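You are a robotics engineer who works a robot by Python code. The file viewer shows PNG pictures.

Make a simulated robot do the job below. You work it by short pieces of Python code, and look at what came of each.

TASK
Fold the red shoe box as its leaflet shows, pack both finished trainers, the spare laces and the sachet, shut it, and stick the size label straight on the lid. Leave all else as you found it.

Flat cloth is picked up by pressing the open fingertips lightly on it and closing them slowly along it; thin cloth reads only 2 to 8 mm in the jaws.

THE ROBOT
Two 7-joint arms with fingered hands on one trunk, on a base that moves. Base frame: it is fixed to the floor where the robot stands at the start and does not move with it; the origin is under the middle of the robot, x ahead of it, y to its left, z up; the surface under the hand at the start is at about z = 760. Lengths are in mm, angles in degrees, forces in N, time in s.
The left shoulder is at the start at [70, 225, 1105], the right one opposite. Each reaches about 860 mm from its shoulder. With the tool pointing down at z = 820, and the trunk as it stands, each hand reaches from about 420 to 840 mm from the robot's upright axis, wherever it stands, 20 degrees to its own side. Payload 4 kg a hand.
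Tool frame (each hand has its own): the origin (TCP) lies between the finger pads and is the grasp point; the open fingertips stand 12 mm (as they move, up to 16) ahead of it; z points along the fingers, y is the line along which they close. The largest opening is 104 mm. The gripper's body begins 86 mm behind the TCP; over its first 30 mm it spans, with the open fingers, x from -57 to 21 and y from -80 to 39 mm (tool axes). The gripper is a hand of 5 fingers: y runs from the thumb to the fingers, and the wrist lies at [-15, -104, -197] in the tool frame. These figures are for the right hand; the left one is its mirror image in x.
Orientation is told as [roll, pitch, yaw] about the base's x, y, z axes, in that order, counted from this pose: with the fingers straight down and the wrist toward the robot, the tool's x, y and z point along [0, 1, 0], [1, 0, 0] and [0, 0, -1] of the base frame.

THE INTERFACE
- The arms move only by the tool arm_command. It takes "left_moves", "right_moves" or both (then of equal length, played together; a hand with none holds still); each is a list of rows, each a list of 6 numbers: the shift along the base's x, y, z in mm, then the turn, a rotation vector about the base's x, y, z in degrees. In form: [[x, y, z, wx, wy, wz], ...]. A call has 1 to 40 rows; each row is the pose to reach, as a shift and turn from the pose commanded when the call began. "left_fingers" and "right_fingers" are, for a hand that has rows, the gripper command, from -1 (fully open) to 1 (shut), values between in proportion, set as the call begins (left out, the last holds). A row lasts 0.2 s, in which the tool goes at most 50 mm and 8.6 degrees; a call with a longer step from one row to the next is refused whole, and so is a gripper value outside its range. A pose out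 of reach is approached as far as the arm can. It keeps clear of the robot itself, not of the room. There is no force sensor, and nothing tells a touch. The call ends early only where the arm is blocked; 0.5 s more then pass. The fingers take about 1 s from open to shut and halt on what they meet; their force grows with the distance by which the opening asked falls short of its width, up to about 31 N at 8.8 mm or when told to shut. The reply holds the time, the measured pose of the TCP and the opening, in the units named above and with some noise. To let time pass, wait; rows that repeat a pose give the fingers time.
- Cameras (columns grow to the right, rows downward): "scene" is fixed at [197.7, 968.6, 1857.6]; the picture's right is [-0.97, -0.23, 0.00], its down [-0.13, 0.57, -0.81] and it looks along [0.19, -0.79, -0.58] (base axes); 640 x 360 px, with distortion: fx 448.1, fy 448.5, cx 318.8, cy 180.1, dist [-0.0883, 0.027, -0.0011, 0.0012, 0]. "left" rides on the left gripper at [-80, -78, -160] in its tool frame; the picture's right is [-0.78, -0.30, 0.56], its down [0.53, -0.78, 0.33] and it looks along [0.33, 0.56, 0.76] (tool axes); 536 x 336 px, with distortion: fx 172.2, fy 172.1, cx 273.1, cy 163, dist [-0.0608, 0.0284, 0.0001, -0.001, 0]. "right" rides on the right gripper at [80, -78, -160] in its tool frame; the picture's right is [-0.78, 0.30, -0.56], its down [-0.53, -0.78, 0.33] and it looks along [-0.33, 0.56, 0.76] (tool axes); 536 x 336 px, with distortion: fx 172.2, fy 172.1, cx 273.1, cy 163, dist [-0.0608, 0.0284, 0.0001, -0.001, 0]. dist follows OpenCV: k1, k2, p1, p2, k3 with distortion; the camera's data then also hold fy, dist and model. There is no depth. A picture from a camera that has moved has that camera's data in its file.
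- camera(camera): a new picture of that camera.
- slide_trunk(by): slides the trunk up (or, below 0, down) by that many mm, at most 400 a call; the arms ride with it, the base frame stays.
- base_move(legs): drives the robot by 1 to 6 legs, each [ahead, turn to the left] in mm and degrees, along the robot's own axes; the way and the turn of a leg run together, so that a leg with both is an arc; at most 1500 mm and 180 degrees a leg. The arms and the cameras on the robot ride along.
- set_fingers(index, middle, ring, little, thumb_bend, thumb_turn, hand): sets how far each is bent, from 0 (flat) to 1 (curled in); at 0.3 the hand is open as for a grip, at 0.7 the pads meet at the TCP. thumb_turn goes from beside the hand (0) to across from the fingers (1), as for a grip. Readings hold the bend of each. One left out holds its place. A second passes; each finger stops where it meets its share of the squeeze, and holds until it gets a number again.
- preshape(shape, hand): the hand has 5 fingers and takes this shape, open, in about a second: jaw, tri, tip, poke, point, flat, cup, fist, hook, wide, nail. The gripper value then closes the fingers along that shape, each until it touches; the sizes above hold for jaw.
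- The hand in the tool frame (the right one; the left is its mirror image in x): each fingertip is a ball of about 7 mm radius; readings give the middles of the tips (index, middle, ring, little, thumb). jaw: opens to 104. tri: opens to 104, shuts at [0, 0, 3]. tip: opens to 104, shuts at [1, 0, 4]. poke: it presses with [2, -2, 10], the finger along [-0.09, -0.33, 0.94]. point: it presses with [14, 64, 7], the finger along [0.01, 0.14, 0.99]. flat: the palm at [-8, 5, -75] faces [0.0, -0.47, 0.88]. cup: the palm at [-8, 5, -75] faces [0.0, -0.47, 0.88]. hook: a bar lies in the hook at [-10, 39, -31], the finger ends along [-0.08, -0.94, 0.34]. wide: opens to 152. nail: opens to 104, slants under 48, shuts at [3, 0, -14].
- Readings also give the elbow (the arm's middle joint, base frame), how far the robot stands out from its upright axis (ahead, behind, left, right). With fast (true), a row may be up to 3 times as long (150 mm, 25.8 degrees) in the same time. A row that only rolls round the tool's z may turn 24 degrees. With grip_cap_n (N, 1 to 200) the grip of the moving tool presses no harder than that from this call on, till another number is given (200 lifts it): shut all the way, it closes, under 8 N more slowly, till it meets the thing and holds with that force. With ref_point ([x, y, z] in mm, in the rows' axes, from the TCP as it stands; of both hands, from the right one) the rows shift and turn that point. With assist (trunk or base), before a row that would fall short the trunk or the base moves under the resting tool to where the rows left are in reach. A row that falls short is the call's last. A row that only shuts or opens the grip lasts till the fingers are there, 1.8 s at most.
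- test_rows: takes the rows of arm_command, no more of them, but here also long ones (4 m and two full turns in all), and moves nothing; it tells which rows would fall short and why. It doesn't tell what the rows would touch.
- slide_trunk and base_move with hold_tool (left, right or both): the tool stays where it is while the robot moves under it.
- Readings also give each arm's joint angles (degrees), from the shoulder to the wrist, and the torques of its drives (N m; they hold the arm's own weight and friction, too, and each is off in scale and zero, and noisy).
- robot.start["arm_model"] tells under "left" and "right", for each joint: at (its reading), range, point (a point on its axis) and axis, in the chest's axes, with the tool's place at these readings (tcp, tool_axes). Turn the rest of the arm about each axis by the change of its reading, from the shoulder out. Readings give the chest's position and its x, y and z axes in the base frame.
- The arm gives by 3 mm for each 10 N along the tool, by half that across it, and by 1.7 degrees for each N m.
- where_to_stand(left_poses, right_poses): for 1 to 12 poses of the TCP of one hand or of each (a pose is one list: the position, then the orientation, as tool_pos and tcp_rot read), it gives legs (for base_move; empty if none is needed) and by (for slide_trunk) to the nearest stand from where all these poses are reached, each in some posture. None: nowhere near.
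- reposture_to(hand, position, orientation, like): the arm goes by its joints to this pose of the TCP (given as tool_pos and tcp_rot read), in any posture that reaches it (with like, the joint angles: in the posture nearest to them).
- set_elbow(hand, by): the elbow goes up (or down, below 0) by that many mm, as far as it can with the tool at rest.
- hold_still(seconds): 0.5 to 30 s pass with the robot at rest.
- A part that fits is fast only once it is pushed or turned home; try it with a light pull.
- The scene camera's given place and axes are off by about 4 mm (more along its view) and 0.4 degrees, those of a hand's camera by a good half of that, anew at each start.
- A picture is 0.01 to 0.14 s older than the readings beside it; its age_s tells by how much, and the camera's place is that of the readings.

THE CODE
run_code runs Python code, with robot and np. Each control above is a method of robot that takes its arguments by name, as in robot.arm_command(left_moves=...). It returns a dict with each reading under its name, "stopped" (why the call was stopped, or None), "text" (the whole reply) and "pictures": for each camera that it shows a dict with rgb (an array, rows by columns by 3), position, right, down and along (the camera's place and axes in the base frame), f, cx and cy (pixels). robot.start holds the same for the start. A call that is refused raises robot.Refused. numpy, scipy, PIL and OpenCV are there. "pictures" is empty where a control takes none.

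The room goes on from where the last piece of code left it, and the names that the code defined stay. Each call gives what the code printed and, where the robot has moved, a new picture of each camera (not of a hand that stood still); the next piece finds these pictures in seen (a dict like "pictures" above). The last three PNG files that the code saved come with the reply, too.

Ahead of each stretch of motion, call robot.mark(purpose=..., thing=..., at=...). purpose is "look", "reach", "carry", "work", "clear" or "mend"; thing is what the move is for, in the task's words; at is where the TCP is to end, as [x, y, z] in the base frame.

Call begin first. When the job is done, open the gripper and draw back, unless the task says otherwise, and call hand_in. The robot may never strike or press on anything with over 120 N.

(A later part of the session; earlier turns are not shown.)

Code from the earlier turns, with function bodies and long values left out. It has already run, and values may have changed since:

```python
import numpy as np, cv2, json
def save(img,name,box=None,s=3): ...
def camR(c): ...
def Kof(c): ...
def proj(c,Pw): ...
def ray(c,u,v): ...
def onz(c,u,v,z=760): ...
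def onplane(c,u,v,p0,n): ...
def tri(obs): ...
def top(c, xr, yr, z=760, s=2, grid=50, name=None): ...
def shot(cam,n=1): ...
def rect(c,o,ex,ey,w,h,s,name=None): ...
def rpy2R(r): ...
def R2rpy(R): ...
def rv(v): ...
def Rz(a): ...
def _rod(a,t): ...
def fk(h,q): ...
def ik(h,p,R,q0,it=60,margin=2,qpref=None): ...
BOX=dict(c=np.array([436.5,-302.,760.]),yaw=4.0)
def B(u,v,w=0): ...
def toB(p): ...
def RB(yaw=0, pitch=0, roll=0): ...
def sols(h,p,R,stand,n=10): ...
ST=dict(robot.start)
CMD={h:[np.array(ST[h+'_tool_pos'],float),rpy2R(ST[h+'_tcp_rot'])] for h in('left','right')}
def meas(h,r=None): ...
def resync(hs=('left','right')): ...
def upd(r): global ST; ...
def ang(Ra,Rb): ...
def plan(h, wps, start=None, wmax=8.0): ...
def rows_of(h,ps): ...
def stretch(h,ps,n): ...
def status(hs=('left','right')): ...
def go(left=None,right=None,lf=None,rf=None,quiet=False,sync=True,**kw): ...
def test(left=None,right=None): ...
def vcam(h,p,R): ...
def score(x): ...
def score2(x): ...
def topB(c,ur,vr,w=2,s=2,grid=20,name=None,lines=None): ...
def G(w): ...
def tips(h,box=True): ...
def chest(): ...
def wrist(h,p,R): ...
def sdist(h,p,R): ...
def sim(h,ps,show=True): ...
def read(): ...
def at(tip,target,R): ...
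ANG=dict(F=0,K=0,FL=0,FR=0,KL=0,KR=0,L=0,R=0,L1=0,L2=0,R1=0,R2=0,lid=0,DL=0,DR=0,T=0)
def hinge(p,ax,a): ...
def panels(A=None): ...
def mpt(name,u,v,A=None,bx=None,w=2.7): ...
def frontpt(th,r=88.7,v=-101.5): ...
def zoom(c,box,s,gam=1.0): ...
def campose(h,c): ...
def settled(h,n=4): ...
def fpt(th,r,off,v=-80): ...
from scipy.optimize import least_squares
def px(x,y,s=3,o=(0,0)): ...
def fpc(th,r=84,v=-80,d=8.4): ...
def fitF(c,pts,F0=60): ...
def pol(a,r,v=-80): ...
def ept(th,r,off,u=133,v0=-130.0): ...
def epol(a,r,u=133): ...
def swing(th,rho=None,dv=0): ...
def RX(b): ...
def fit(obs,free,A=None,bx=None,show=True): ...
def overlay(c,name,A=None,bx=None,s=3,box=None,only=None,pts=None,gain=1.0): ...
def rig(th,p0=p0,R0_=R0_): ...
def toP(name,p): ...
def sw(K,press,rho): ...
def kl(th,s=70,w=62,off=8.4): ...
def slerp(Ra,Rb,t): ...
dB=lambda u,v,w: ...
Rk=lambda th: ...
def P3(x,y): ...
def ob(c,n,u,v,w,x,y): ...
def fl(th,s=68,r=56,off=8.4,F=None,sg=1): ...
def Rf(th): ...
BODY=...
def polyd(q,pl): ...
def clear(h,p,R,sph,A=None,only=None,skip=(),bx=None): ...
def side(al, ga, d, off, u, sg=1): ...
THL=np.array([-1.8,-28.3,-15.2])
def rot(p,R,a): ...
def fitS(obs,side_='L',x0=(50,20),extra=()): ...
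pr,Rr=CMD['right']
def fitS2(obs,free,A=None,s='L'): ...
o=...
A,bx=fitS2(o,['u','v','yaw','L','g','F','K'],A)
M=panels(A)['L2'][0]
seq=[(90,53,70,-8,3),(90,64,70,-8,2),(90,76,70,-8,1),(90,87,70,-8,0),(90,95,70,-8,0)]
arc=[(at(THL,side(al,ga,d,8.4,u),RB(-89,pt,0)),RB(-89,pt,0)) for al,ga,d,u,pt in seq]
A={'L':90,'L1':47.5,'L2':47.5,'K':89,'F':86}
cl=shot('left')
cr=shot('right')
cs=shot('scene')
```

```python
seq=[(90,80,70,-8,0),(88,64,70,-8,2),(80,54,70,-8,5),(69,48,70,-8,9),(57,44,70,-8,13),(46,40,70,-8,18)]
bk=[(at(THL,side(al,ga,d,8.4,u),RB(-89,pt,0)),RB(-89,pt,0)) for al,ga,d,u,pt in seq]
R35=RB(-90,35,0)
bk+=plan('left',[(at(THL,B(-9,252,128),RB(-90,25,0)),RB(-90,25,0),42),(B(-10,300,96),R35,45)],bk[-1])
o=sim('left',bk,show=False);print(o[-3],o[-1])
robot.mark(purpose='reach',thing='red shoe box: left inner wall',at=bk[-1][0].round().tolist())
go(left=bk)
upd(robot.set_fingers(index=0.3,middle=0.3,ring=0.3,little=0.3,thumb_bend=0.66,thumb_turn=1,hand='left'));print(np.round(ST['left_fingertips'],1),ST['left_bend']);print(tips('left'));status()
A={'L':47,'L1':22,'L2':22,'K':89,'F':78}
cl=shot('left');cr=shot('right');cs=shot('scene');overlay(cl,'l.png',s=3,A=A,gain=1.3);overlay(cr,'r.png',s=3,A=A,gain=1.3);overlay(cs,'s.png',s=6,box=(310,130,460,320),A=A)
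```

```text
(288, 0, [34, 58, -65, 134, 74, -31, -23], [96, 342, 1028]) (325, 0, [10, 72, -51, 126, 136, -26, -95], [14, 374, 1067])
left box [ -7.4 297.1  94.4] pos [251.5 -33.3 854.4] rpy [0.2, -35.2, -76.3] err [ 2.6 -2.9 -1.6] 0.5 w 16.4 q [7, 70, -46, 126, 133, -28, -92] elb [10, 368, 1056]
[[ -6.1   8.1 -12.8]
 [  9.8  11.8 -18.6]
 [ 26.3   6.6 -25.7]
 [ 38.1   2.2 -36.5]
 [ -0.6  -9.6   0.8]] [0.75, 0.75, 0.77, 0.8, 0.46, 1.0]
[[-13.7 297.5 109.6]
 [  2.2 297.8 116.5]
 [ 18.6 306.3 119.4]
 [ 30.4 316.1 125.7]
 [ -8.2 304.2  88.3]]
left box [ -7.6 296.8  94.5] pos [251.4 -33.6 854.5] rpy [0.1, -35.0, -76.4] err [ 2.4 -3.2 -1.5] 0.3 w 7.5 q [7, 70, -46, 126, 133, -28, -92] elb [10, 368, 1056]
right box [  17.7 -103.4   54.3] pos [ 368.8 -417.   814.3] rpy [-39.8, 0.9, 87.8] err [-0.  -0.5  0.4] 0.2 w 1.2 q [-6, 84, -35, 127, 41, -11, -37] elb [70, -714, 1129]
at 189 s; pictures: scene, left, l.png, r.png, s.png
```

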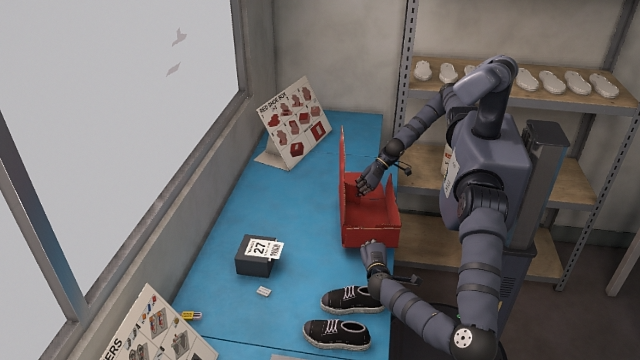

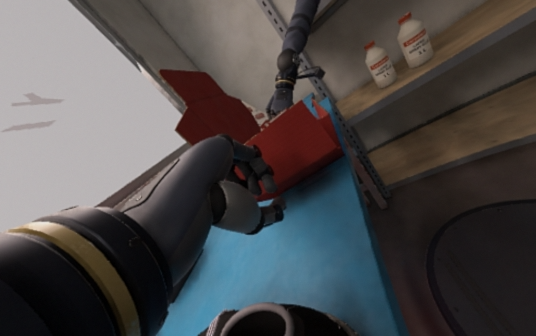

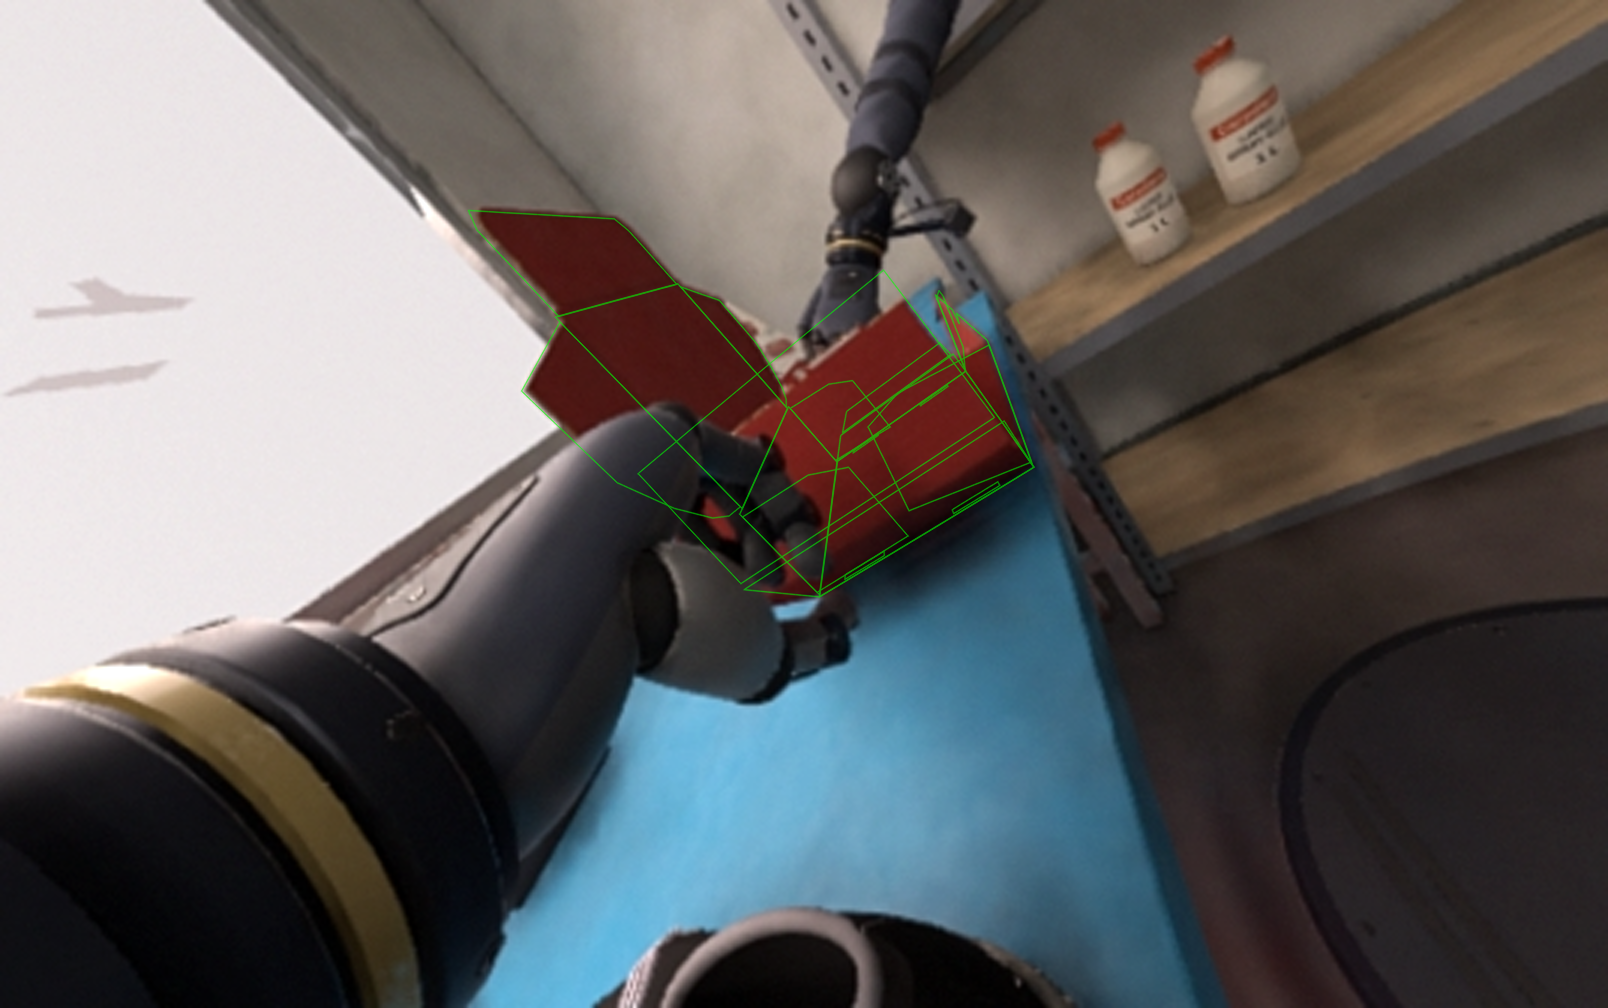

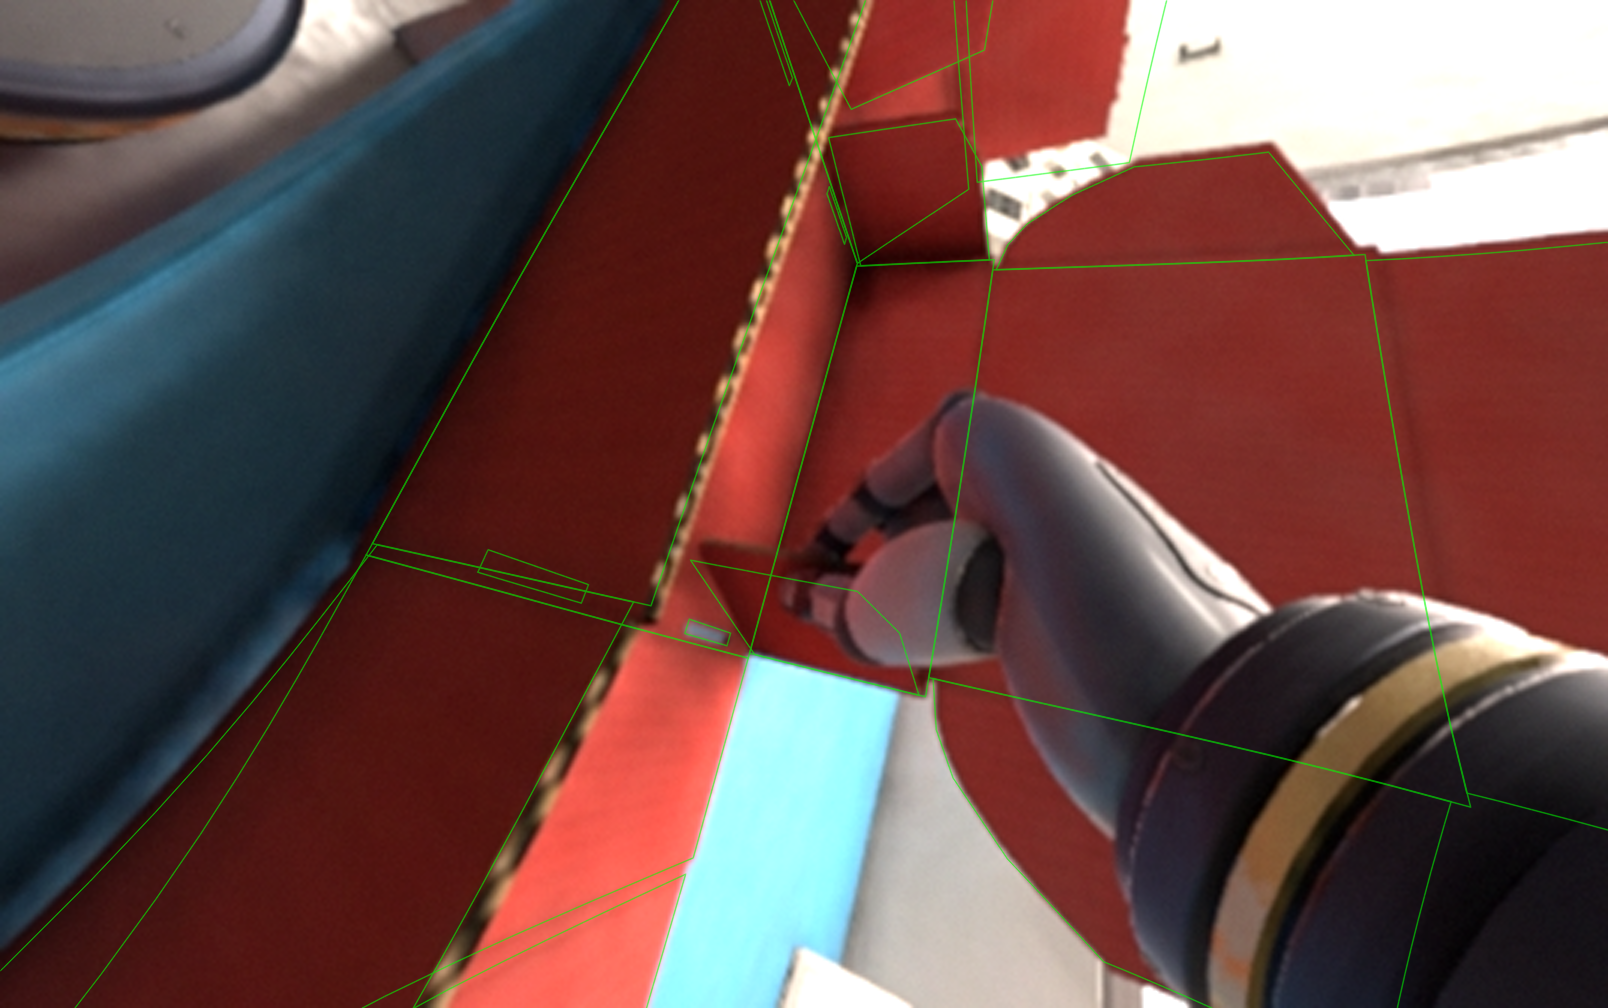

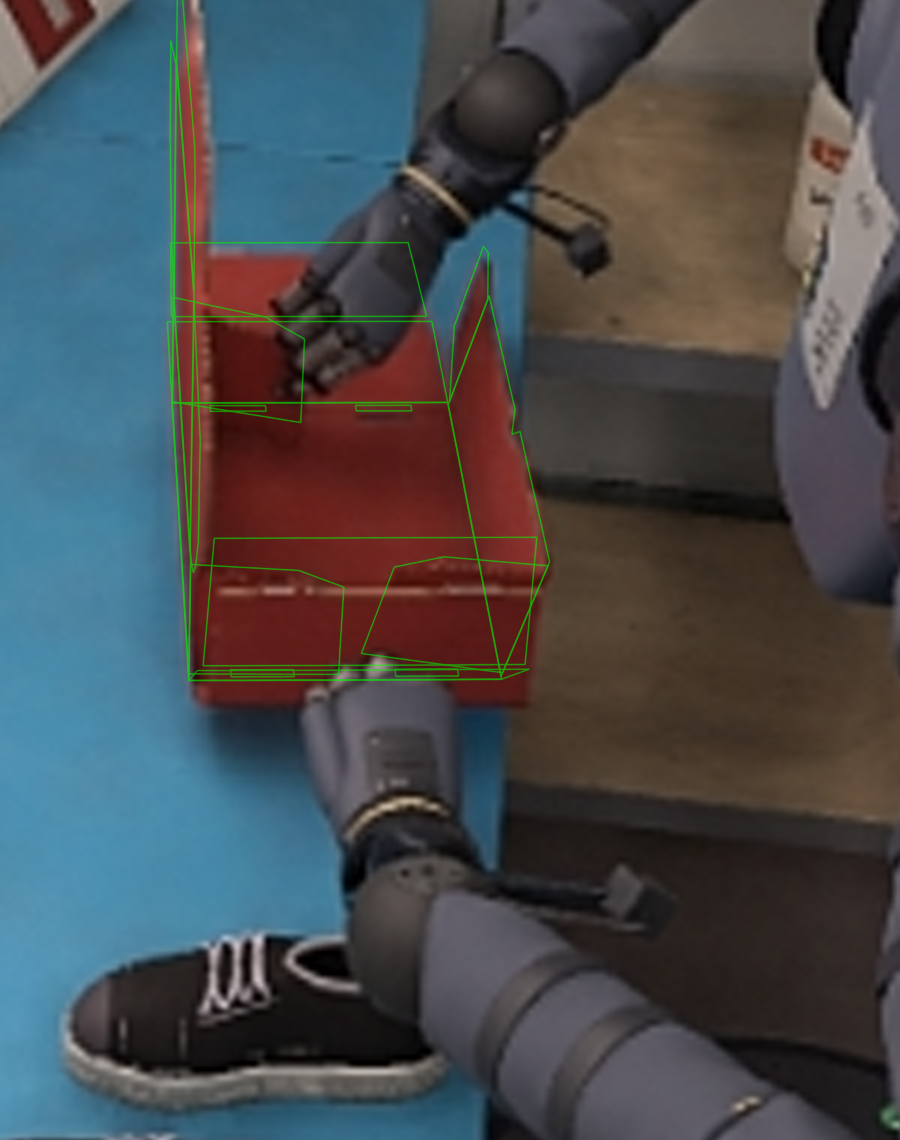

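```python
o=[ob(cl,'L2',-86,322,1.4,904,298),ob(cl,'L',-92,225,0,1010,430),ob(cr,'L2',86,322,1.4,1107,133),ob(cl,'base',-92,133,0,1033,466),ob(cl,'base',92,133,0,820,596)]
A,_=fitS2(o,['L','g'],A)
upd(robot.hold_still(seconds=1.5));print(np.round(ST['left_fingertips'],1),ST['left_bend']);print(tips('left'))
cl=shot('left');overlay(cl,'l.png',s=5,A=A,gain=1.6,box=(150,60,400,250))
```

```text
{'L': 42.3, 'g': 29.9} [ 327.6 -320.6  760. ] 13.4 [-1.1 -0.6  1.   1.4  1.7 -2.2  0.5  0.8  0.   0.5]
[[ -5.3  33.5   4.6]
 [ 10.4  49.4   0.8]
 [ 25.8  38.9  -3.9]
 [ 39.9  23.6 -19.9]
 [  0.1 -13.3   2.9]] [0.49, 0.37, 0.47, 0.63, 0.67, 1.0]
[[-12.8 266.7 109.9]
 [  2.9 255.9 122.2]
 [ 18.3 267.3 120. ]
 [ 32.3 289.1 124.4]
 [ -7.5 306.   84.5]]
at 190 s; pictures: scene, left, l.png
```

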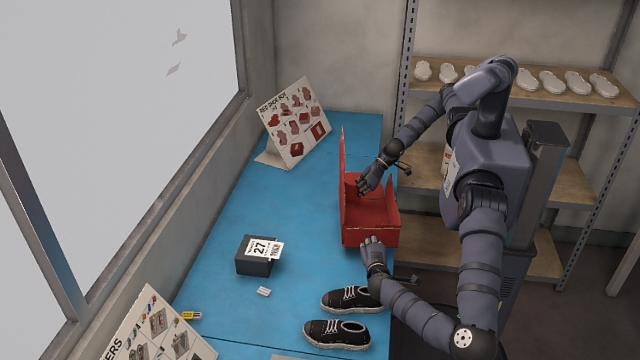

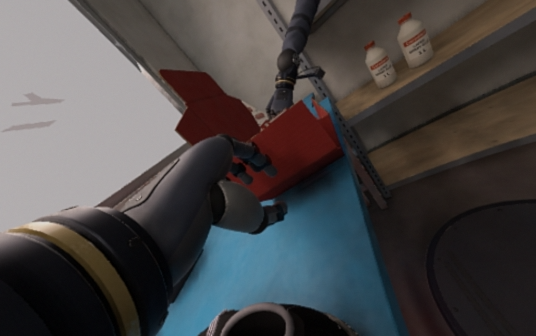

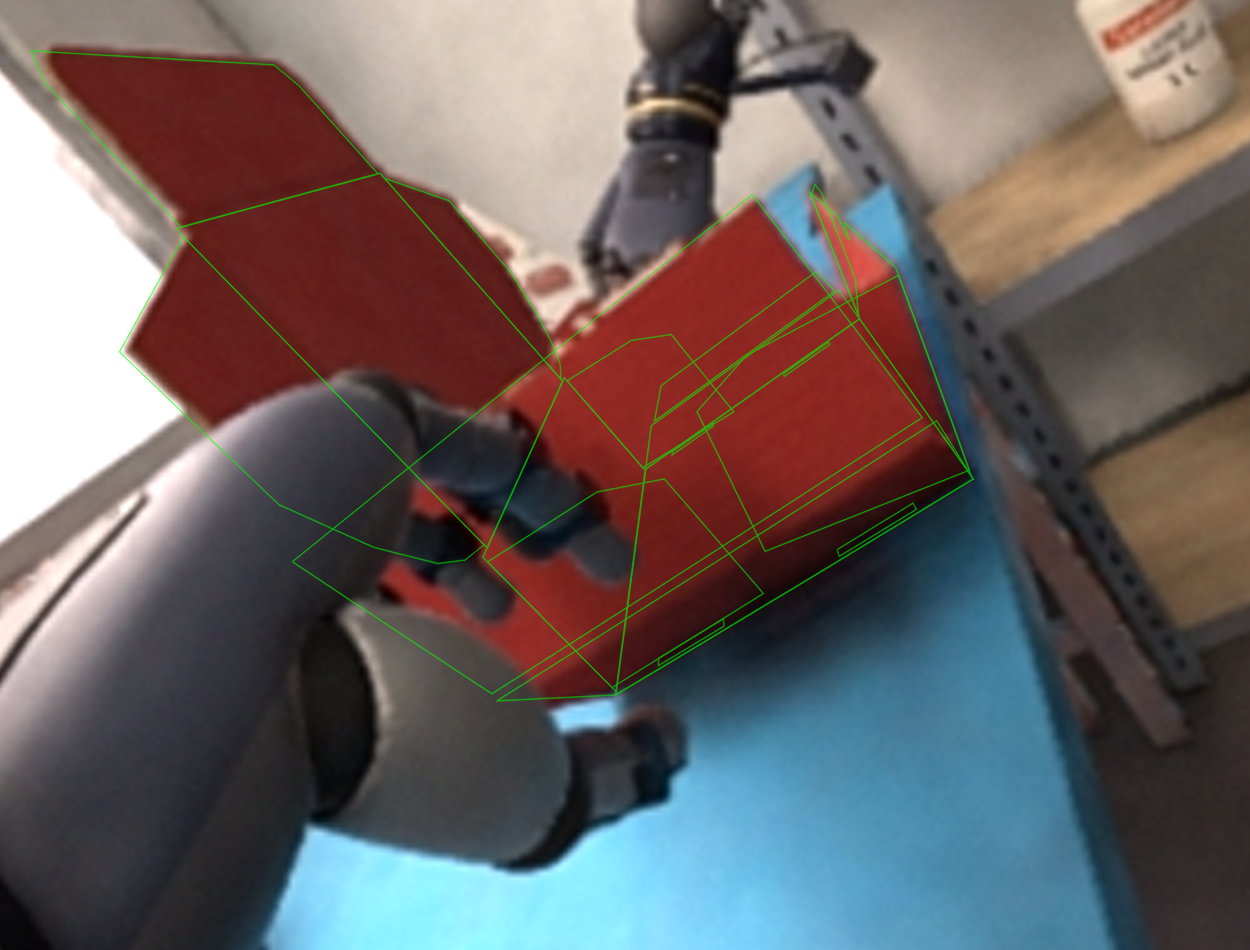

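```python
FT=np.array([10,59,3.8]);TB=np.array([0.1,-13.3,2.9]);UF=0
OPENF=dict(f1=(9,57,-18,8),f2=(-10,58,-18,8),f3=(-28,58,-22,8),q1=(10,52,-42,9),q2=(-9,53,-44,9),q3=(-27,52,-48,9),f4=(-43,57,-19,7),t1=(0,-20,-22,9))
seq=[(42,30,57,35,20),(42,30,57,35,14),(43,30,57,35,8.4),(52,34,57,35,8.4),(64,39,57,35,8.4),(76,45,57,34,8.4),(85,52,56,32,8.4),(90,63,55,29,8.4),(90,76,54,26,8.4),(90,90,54,22,8.4),(90,103,55,19,8.4),(90,114,58,16,8.4),(90,124,63,13,8.4),(90,132,68,12,8.4)]
roll=[]
for al,ga,d,pt,off in seq:
    R=RB(-90,pt,0);p=at(FT,side(al,ga,d,off,UF),R);roll.append((p,R));A=dict(L=al,L1=ga/2,L2=ga/2,K=89)
    B2={k:v for k,v in BODY.items() if k!='tm'};B2['tm']=(2,-35,-52,16)
    print(al,ga,toB(p+R@FT).round(),'thumb',(toB(p+R@TB)-[0,133,0]).round(1),clear('left',p,R,{**B2,**OPENF},A,only=['lid','DL','K','T']),clear('left',p,R,{**B2,**OPENF},A,only=['L','L2']))
_=sim('left',roll)
```

```text
42 30 [  0. 241. 116.] thumb [ -9.9 168.   75.3] (80, 'f4', 'DL') (18, 'f2', 'L2')
42 30 [  0. 236. 118.] thumb [ -9.9 162.3  77.1] (76, 'f4', 'DL') (12, 'f2', 'L2')
43 30 [ -0. 228. 121.] thumb [ -9.9 154.9  80.6] (71, 'f4', 'DL') (7, 'f2', 'L2')
52 34 [ -0. 204. 136.] thumb [ -9.9 130.9  95. ] (57, 'f4', 'DL') (11, 'f2', 'L2')
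64 39 [  0. 169. 147.] thumb [ -9.9  96.1 106.7] (53, 'f4', 'DL') (16, 'f2', 'L2')
76 45 [ -0. 132. 150.] thumb [ -9.9  59.7 110.1] (49, 'k4', 'DL') (19, 'f2', 'L2')
85 52 [  0. 104. 143.] thumb [ -9.9  32.4 105.4] (46, 'k4', 'DL') (21, 'f2', 'L2')
90 63 [  0.  85. 131.] thumb [-9.9 15.3 96.7] (45, 'h2', 'DL') (21, 'f2', 'L2')
90 76 [  0.  79. 119.] thumb [-9.9 11.3 88.5] (45, 'h2', 'DL') (20, 'f1', 'L2')
90 90 [ -0.  75. 106.] thumb [-9.9  9.1 79.8] (45, 'h2', 'DL') (15, 't1', 'L')
90 103 [-0. 73. 93.] thumb [-9.9  8.5 70.3] (45, 'h2', 'DL') (13, 't1', 'L')
90 114 [-0. 72. 81.] thumb [-9.9  8.3 61.7] (45, 'h2', 'DL') (11, 't1', 'L')
90 124 [-0. 71. 68.] thumb [-9.9  8.4 52.6] (45, 'h2', 'DL') (10, 't1', 'L')
90 132 [ 0. 71. 57.] thumb [-9.9  9.3 42.4] (44, 'h2', 'DL') (10, 'f1', 'L2')
(332, 0, [7, 68, -48, 125, 130, -27, -91], [12, 366, 1048])
(330, 0, [9, 68, -50, 125, 129, -26, -89], [16, 365, 1045])
(327, 0, [11, 67, -51, 126, 126, -25, -86], [21, 364, 1043])
(315, 0, [19, 65, -58, 128, 117, -22, -74], [41, 360, 1038])
(309, 0, [29, 61, -67, 130, 101, -18, -56], [76, 349, 1031])
(311, 0, [36, 55, -74, 129, 79, -18, -31], [112, 329, 1017])
(318, 0, [36, 48, -72, 128, 65, -23, -18], [129, 305, 994])
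(326, 0, [35, 43, -71, 126, 58, -29, -12], [140, 284, 976])
(330, 0, [36, 41, -71, 125, 55, -33, -10], [146, 274, 970])
(334, 0, [36, 38, -71, 125, 53, -39, -7], [154, 264, 965])
(338, 0, [37, 37, -72, 124, 51, -42, -6], [159, 256, 962])
(343, 0, [37, 35, -72, 123, 50, -45, -4], [165, 249, 960])
(348, 0, [38, 33, -73, 121, 49, -48, -3], [170, 241, 958])
(354, 0, [37, 33, -74, 120, 48, -48, -4], [169, 239, 955])
(354, 0, [37, 33, -74, 120, 48, -48, -4], [169, 239, 955])
at 190 s; pictures: none, as the robot has not moved
```

```python
pre=plan('left',[(roll[0][0],roll[0][1],4)])
robot.mark(purpose='work',thing='red shoe box: left inner wall down',at=roll[-1][0].round().tolist())
go(left=pre+roll[1:12]);print(np.round(ST['left_fingertips'],1));print(tips('left'));status(('right',))
A={'L':90,'L1':57,'L2':57,'K':89,'F':80}
cl=shot('left');cr=shot('right');cs=shot('scene');overlay(cl,'l.png',s=3,A=A,gain=1.3);overlay(cr,'r.png',s=3,A=A,gain=1.5);overlay(cs,'s.png',s=6,box=(310,130,460,320),A=A)
```

```text
left box [-10.1 126.8  75.5] pos [ 288.4 -199.5  835.5] rpy [0.3, -17.4, -76.5] err [-0.1 -2.5  7.4] 1.4 w 56.5 q [35, 35, -70, 123, 50, -45, -6] elb [157, 246, 952]
[[ -4.8  56.8   3.3]
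 [ 11.6  57.    3.3]
 [ 27.   60.6   0. ]
 [ 42.7  57.  -18.5]
 [  0.5 -15.1   1.9]]
[[-14.8  71.6  89.3]
 [  1.6  71.5  89.5]
 [ 17.   69.1  93.8]
 [ 32.6  78.1 110.4]
 [ -9.6 140.7  69.2]]
right box [  17.5 -103.7   54.2] pos [ 368.7 -417.4  814.2] rpy [-40.0, 0.8, 87.8] err [-0.2 -0.9  0.3] 0.1 w 1.5 q [-6, 84, -35, 127, 41, -11, -37] elb [67, -712, 1129]
at 194 s; pictures: scene, left, l.png, r.png, s.png
```

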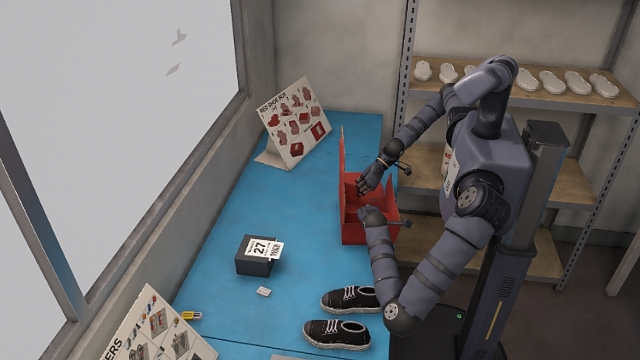

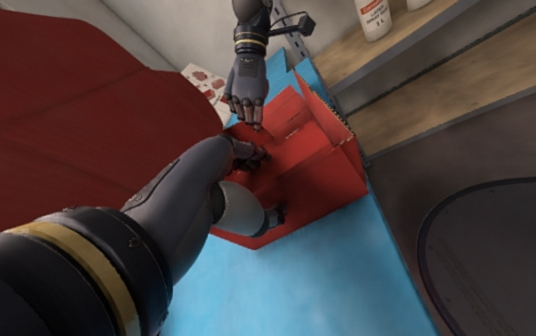

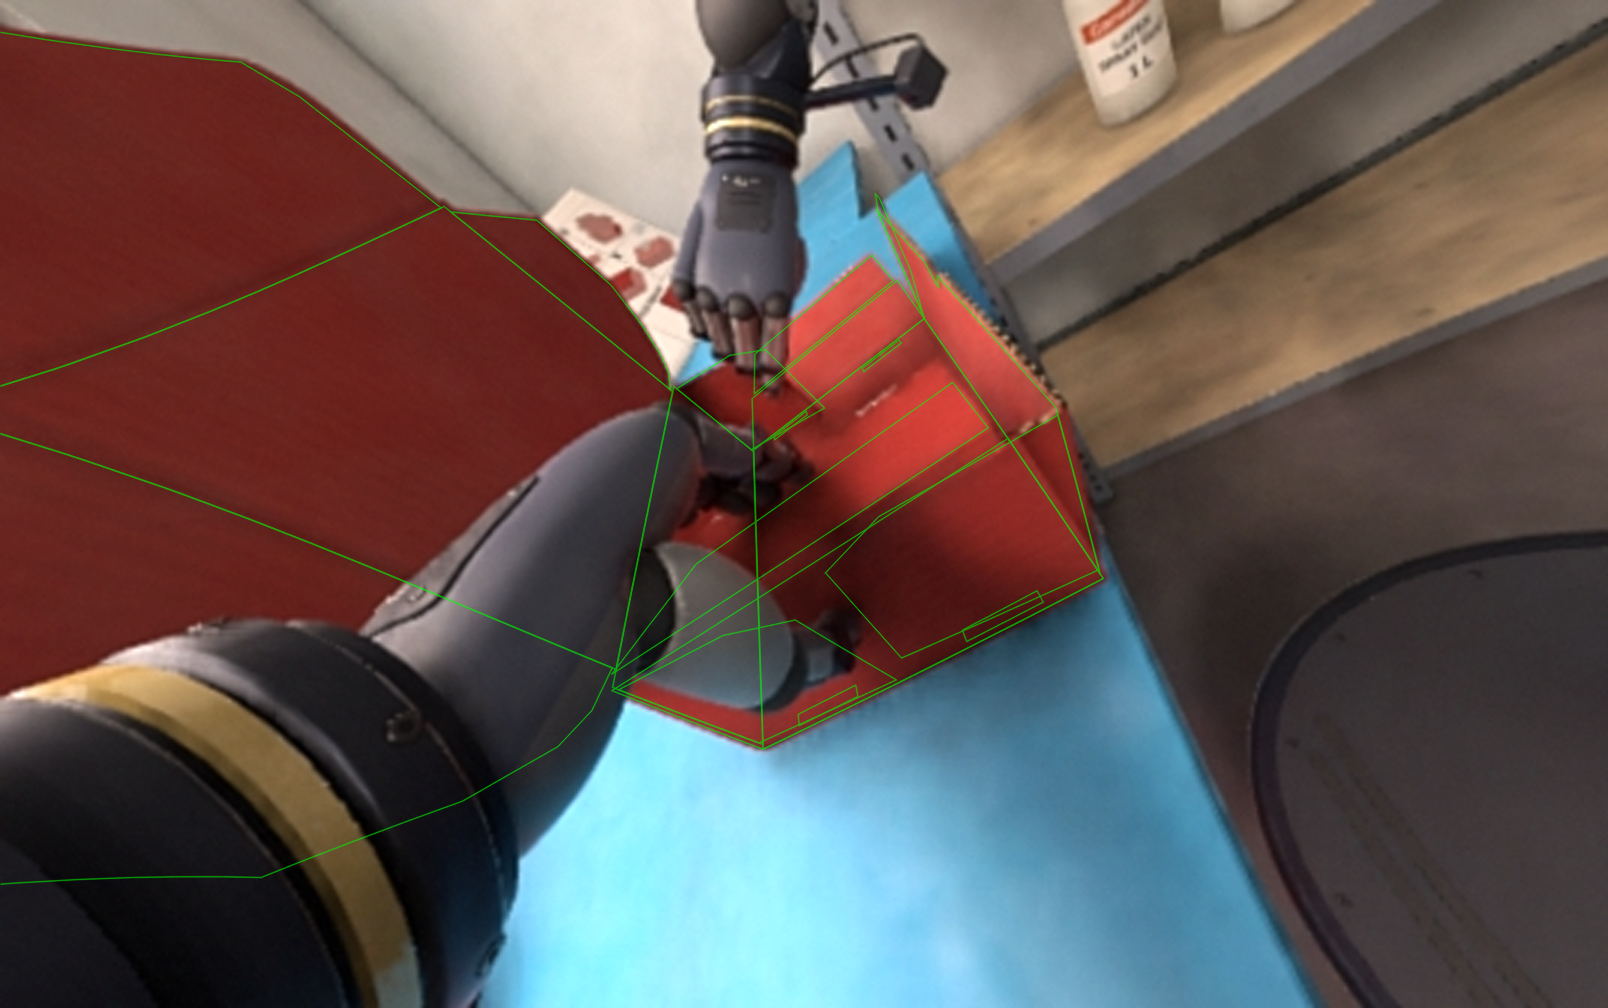

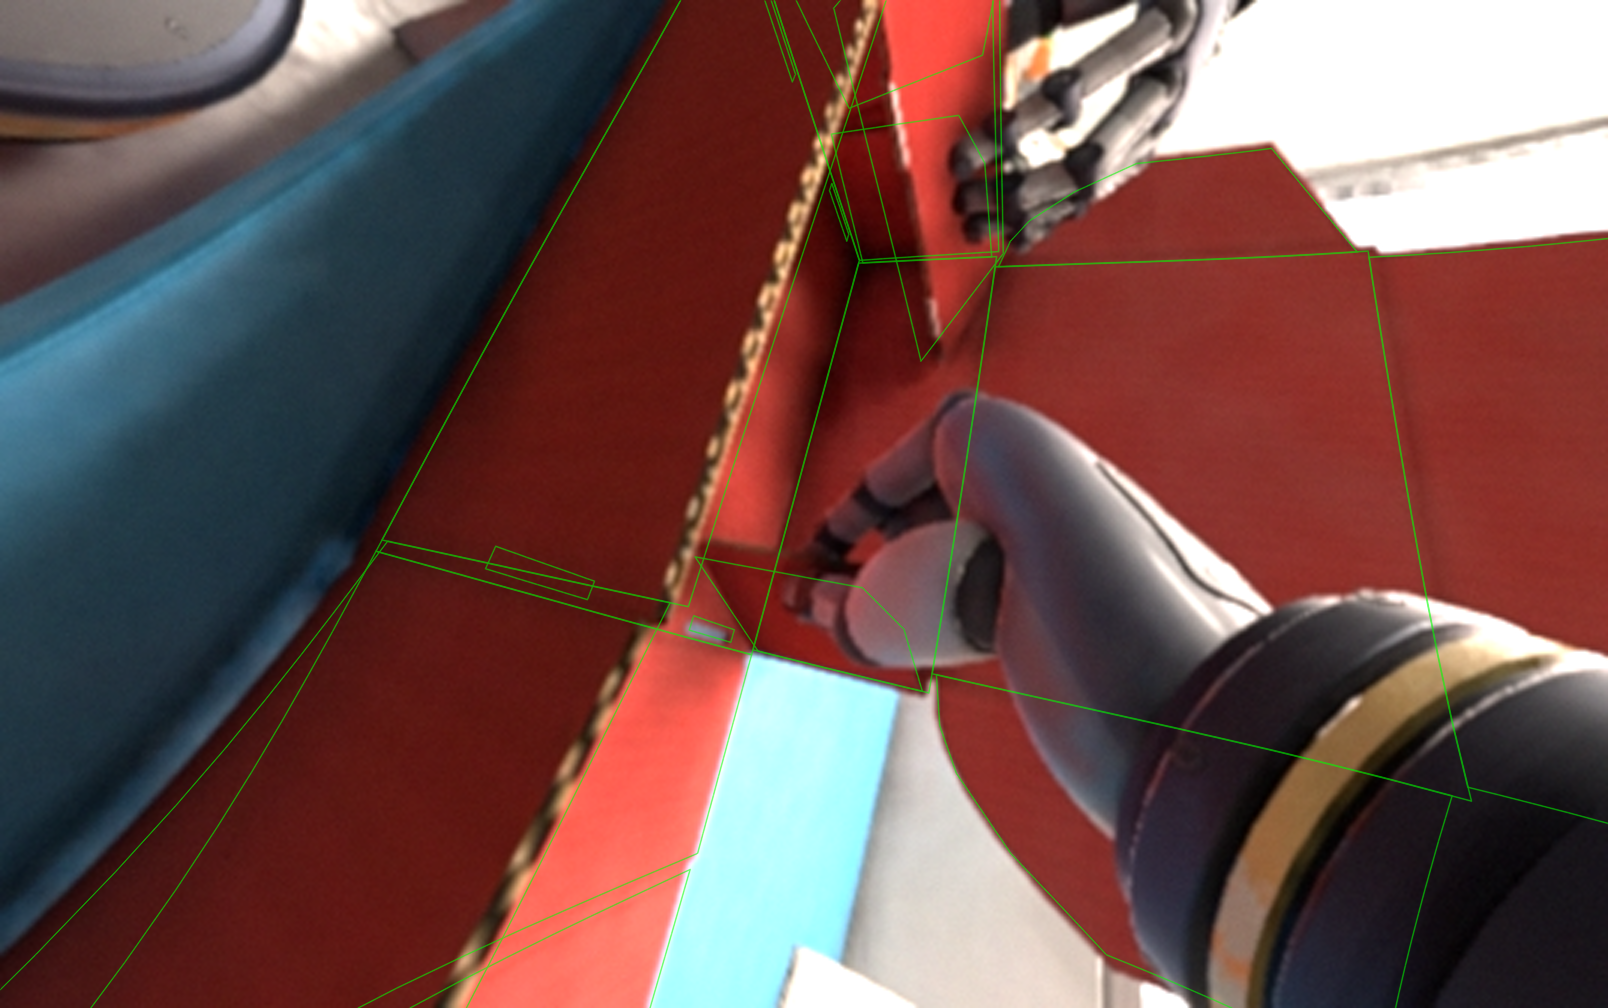

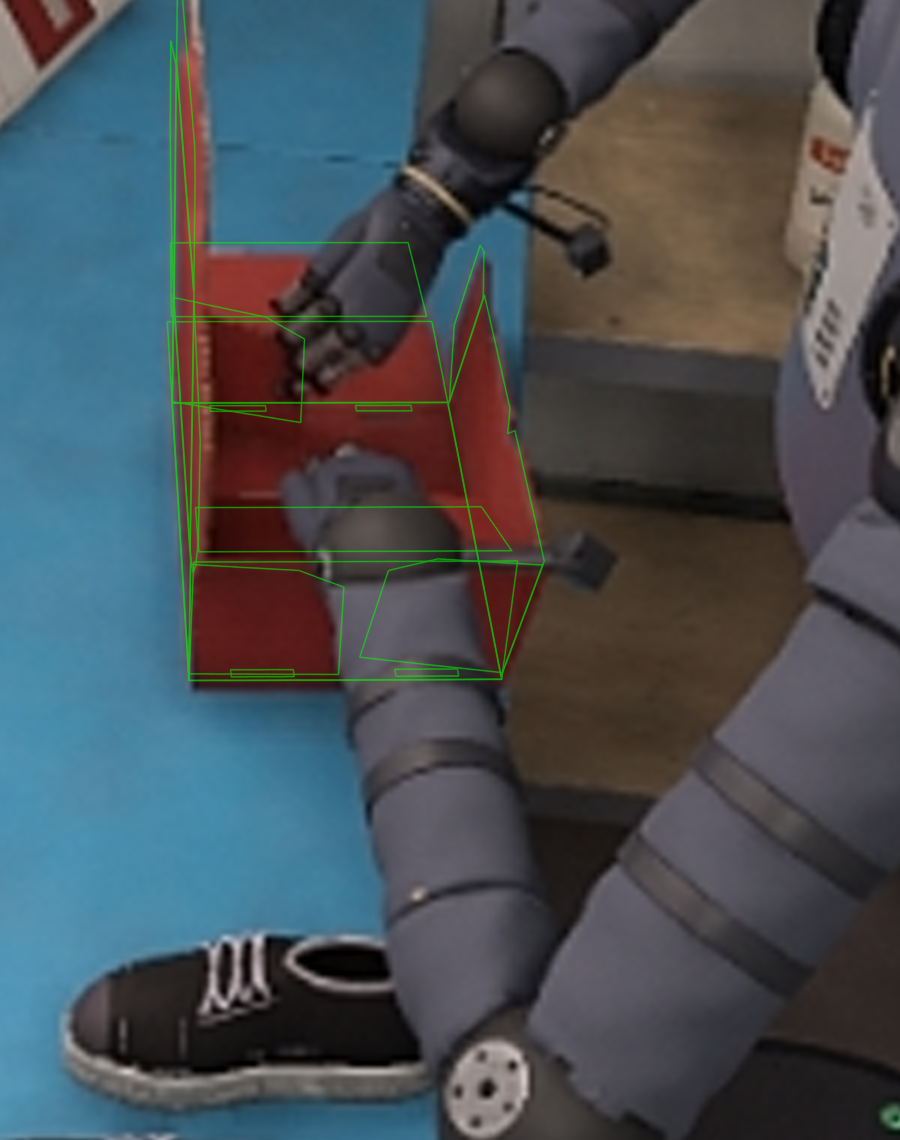

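```python
nx=[(p+dB(0,2,0),R) for p,R in roll[12:]]
go(left=plan('left',[(p,R,7) for p,R in nx]));print(np.round(ST['left_fingertips'],1));print(tips('left'));status(('right',))
A={'L':90,'L1':63,'L2':63,'K':89,'F':81}
cl=shot('left');cr=shot('right');overlay(cl,'l.png',s=5,A=A,gain=1.5,box=(170,60,420,270));overlay(cr,'r.png',s=6,A=A,gain=1.7,box=(220,0,420,150))
```

```text
left box [ -9.7 127.6  66.1] pos [ 288.6 -198.7  826.1] rpy [1.0, -16.3, -76.9] err [ 0.3 -4.3 18.1] 4.4 w 62.0 q [35, 34, -70, 122, 49, -46, -6] elb [161, 243, 949]
[[ -5.9  63.    0.6]
 [ 11.5  64.3   1.8]
 [ 26.5  59.8  -0.3]
 [ 42.7  57.  -18.5]
 [  0.5 -14.1   2.4]]
[[-15.9  66.9  83.1]
 [  1.5  65.3  82.6]
 [ 16.5  70.3  83.6]
 [ 32.4  78.  100.6]
 [ -9.1 140.4  59.8]]
right box [  17.4 -103.6   54.2] pos [ 368.5 -417.3  814.2] rpy [-40.2, 1.0, 87.8] err [-0.4 -0.7  0.3] 0.2 w 1.3 q [-7, 83, -34, 127, 40, -11, -36] elb [68, -711, 1128]
at 195 s; pictures: scene, left, l.png, r.png
```

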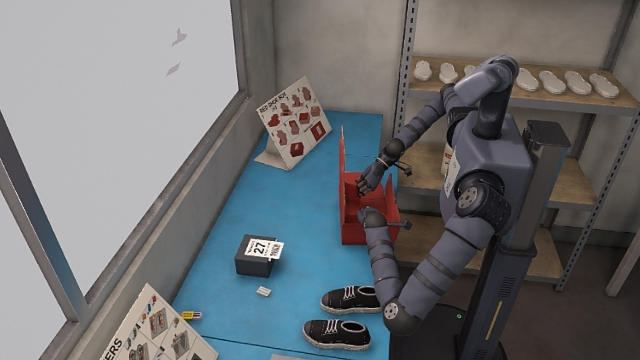

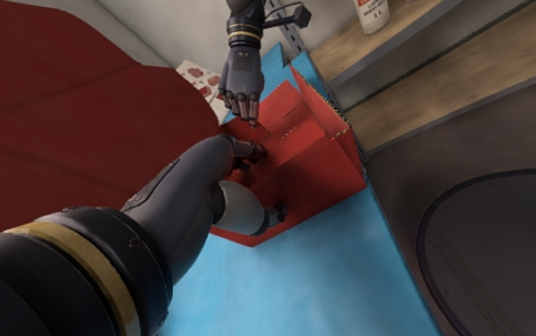

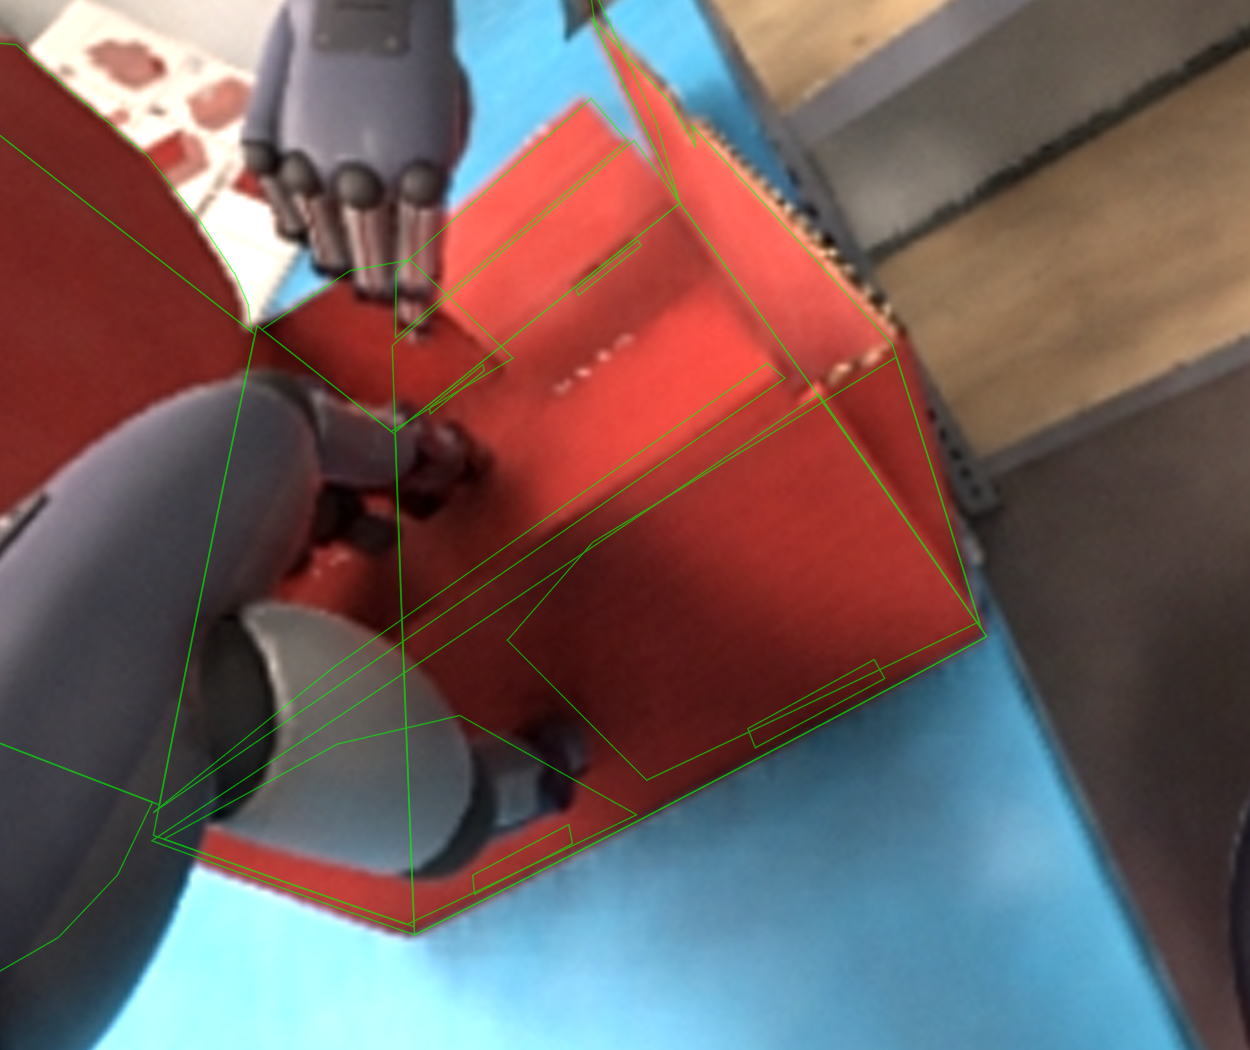

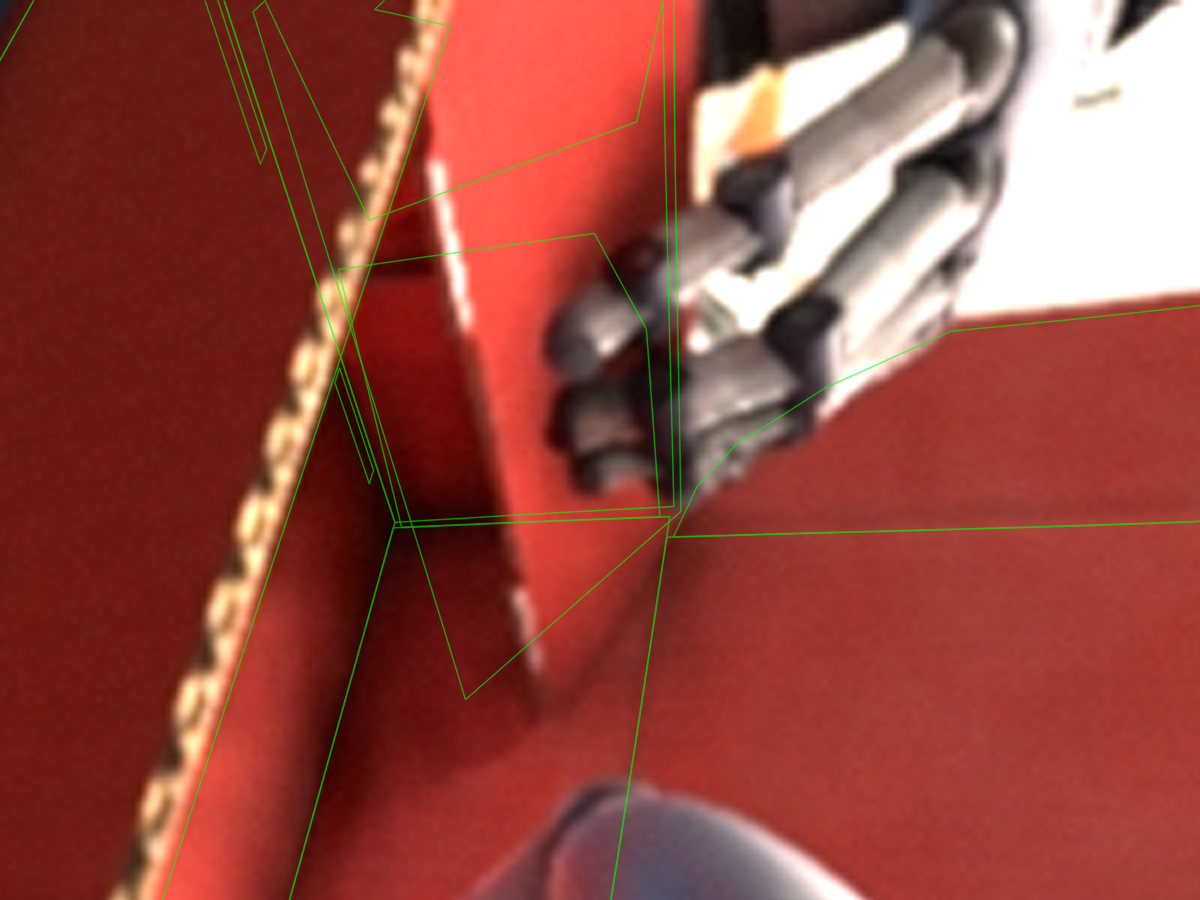

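```python
pe,Re_=roll[11]
robot.mark(purpose='clear',thing='red shoe box: back right ear',at=CMD['right'][0].round().tolist())
go(left=plan('left',[(pe+dB(0,1,0),Re_,8)]),quiet=False)
go(right=[CMD['right']],rf=G(30));status(('left',));print(tips('left'),tips('right'))
A={'L':90,'L1':53,'L2':53,'K':89,'F':79}
cl=shot('left');cr=shot('right');cs=shot('scene');overlay(cl,'l.png',s=3,A=A,gain=1.3);overlay(cr,'r.png',s=3,A=A,gain=1.5);overlay(cs,'s.png',s=6,box=(310,110,460,300),A=A)
```

```text
left box [-10.3 128.9  69. ] pos [ 287.7 -197.6  829. ] rpy [-0.1, -16.7, -76.5] err [-0.3 -1.5  0.9] 0.7 w 58.8 q [35, 35, -70, 123, 51, -46, -6] elb [160, 246, 954]
right box [  18.3 -103.7   52.2] pos [ 369.5 -417.2  812.2] rpy [-40.0, 0.9, 87.7] err [ 0.6 -0.9 -1.7] 0.1 w 29.5 q [-7, 84, -34, 127, 40, -11, -36] elb [68, -711, 1129]
left box [-11.3 129.1  69.5] pos [ 286.7 -197.6  829.5] rpy [-0.1, -16.2, -76.7] err [-1.3 -1.2  1.4] 0.3 w 54.4 q [35, 35, -70, 123, 51, -46, -6] elb [156, 247, 954]
[[-16.5  67.4  87.6]
 [ -1.9  67.7  85.9]
 [ 16.8  70.6  86.9]
 [ 31.4  79.4 103.1]
 [-14.  134.4  68.9]] [[  26.2  -83.1   48.7]
 [  -6.4 -101.    94.2]
 [   1.3 -105.2  110.6]
 [   5.2 -107.   124.3]
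 [  14.4 -126.2   50.4]]
at 199 s; pictures: scene, right, left, l.png, r.png, s.png
```

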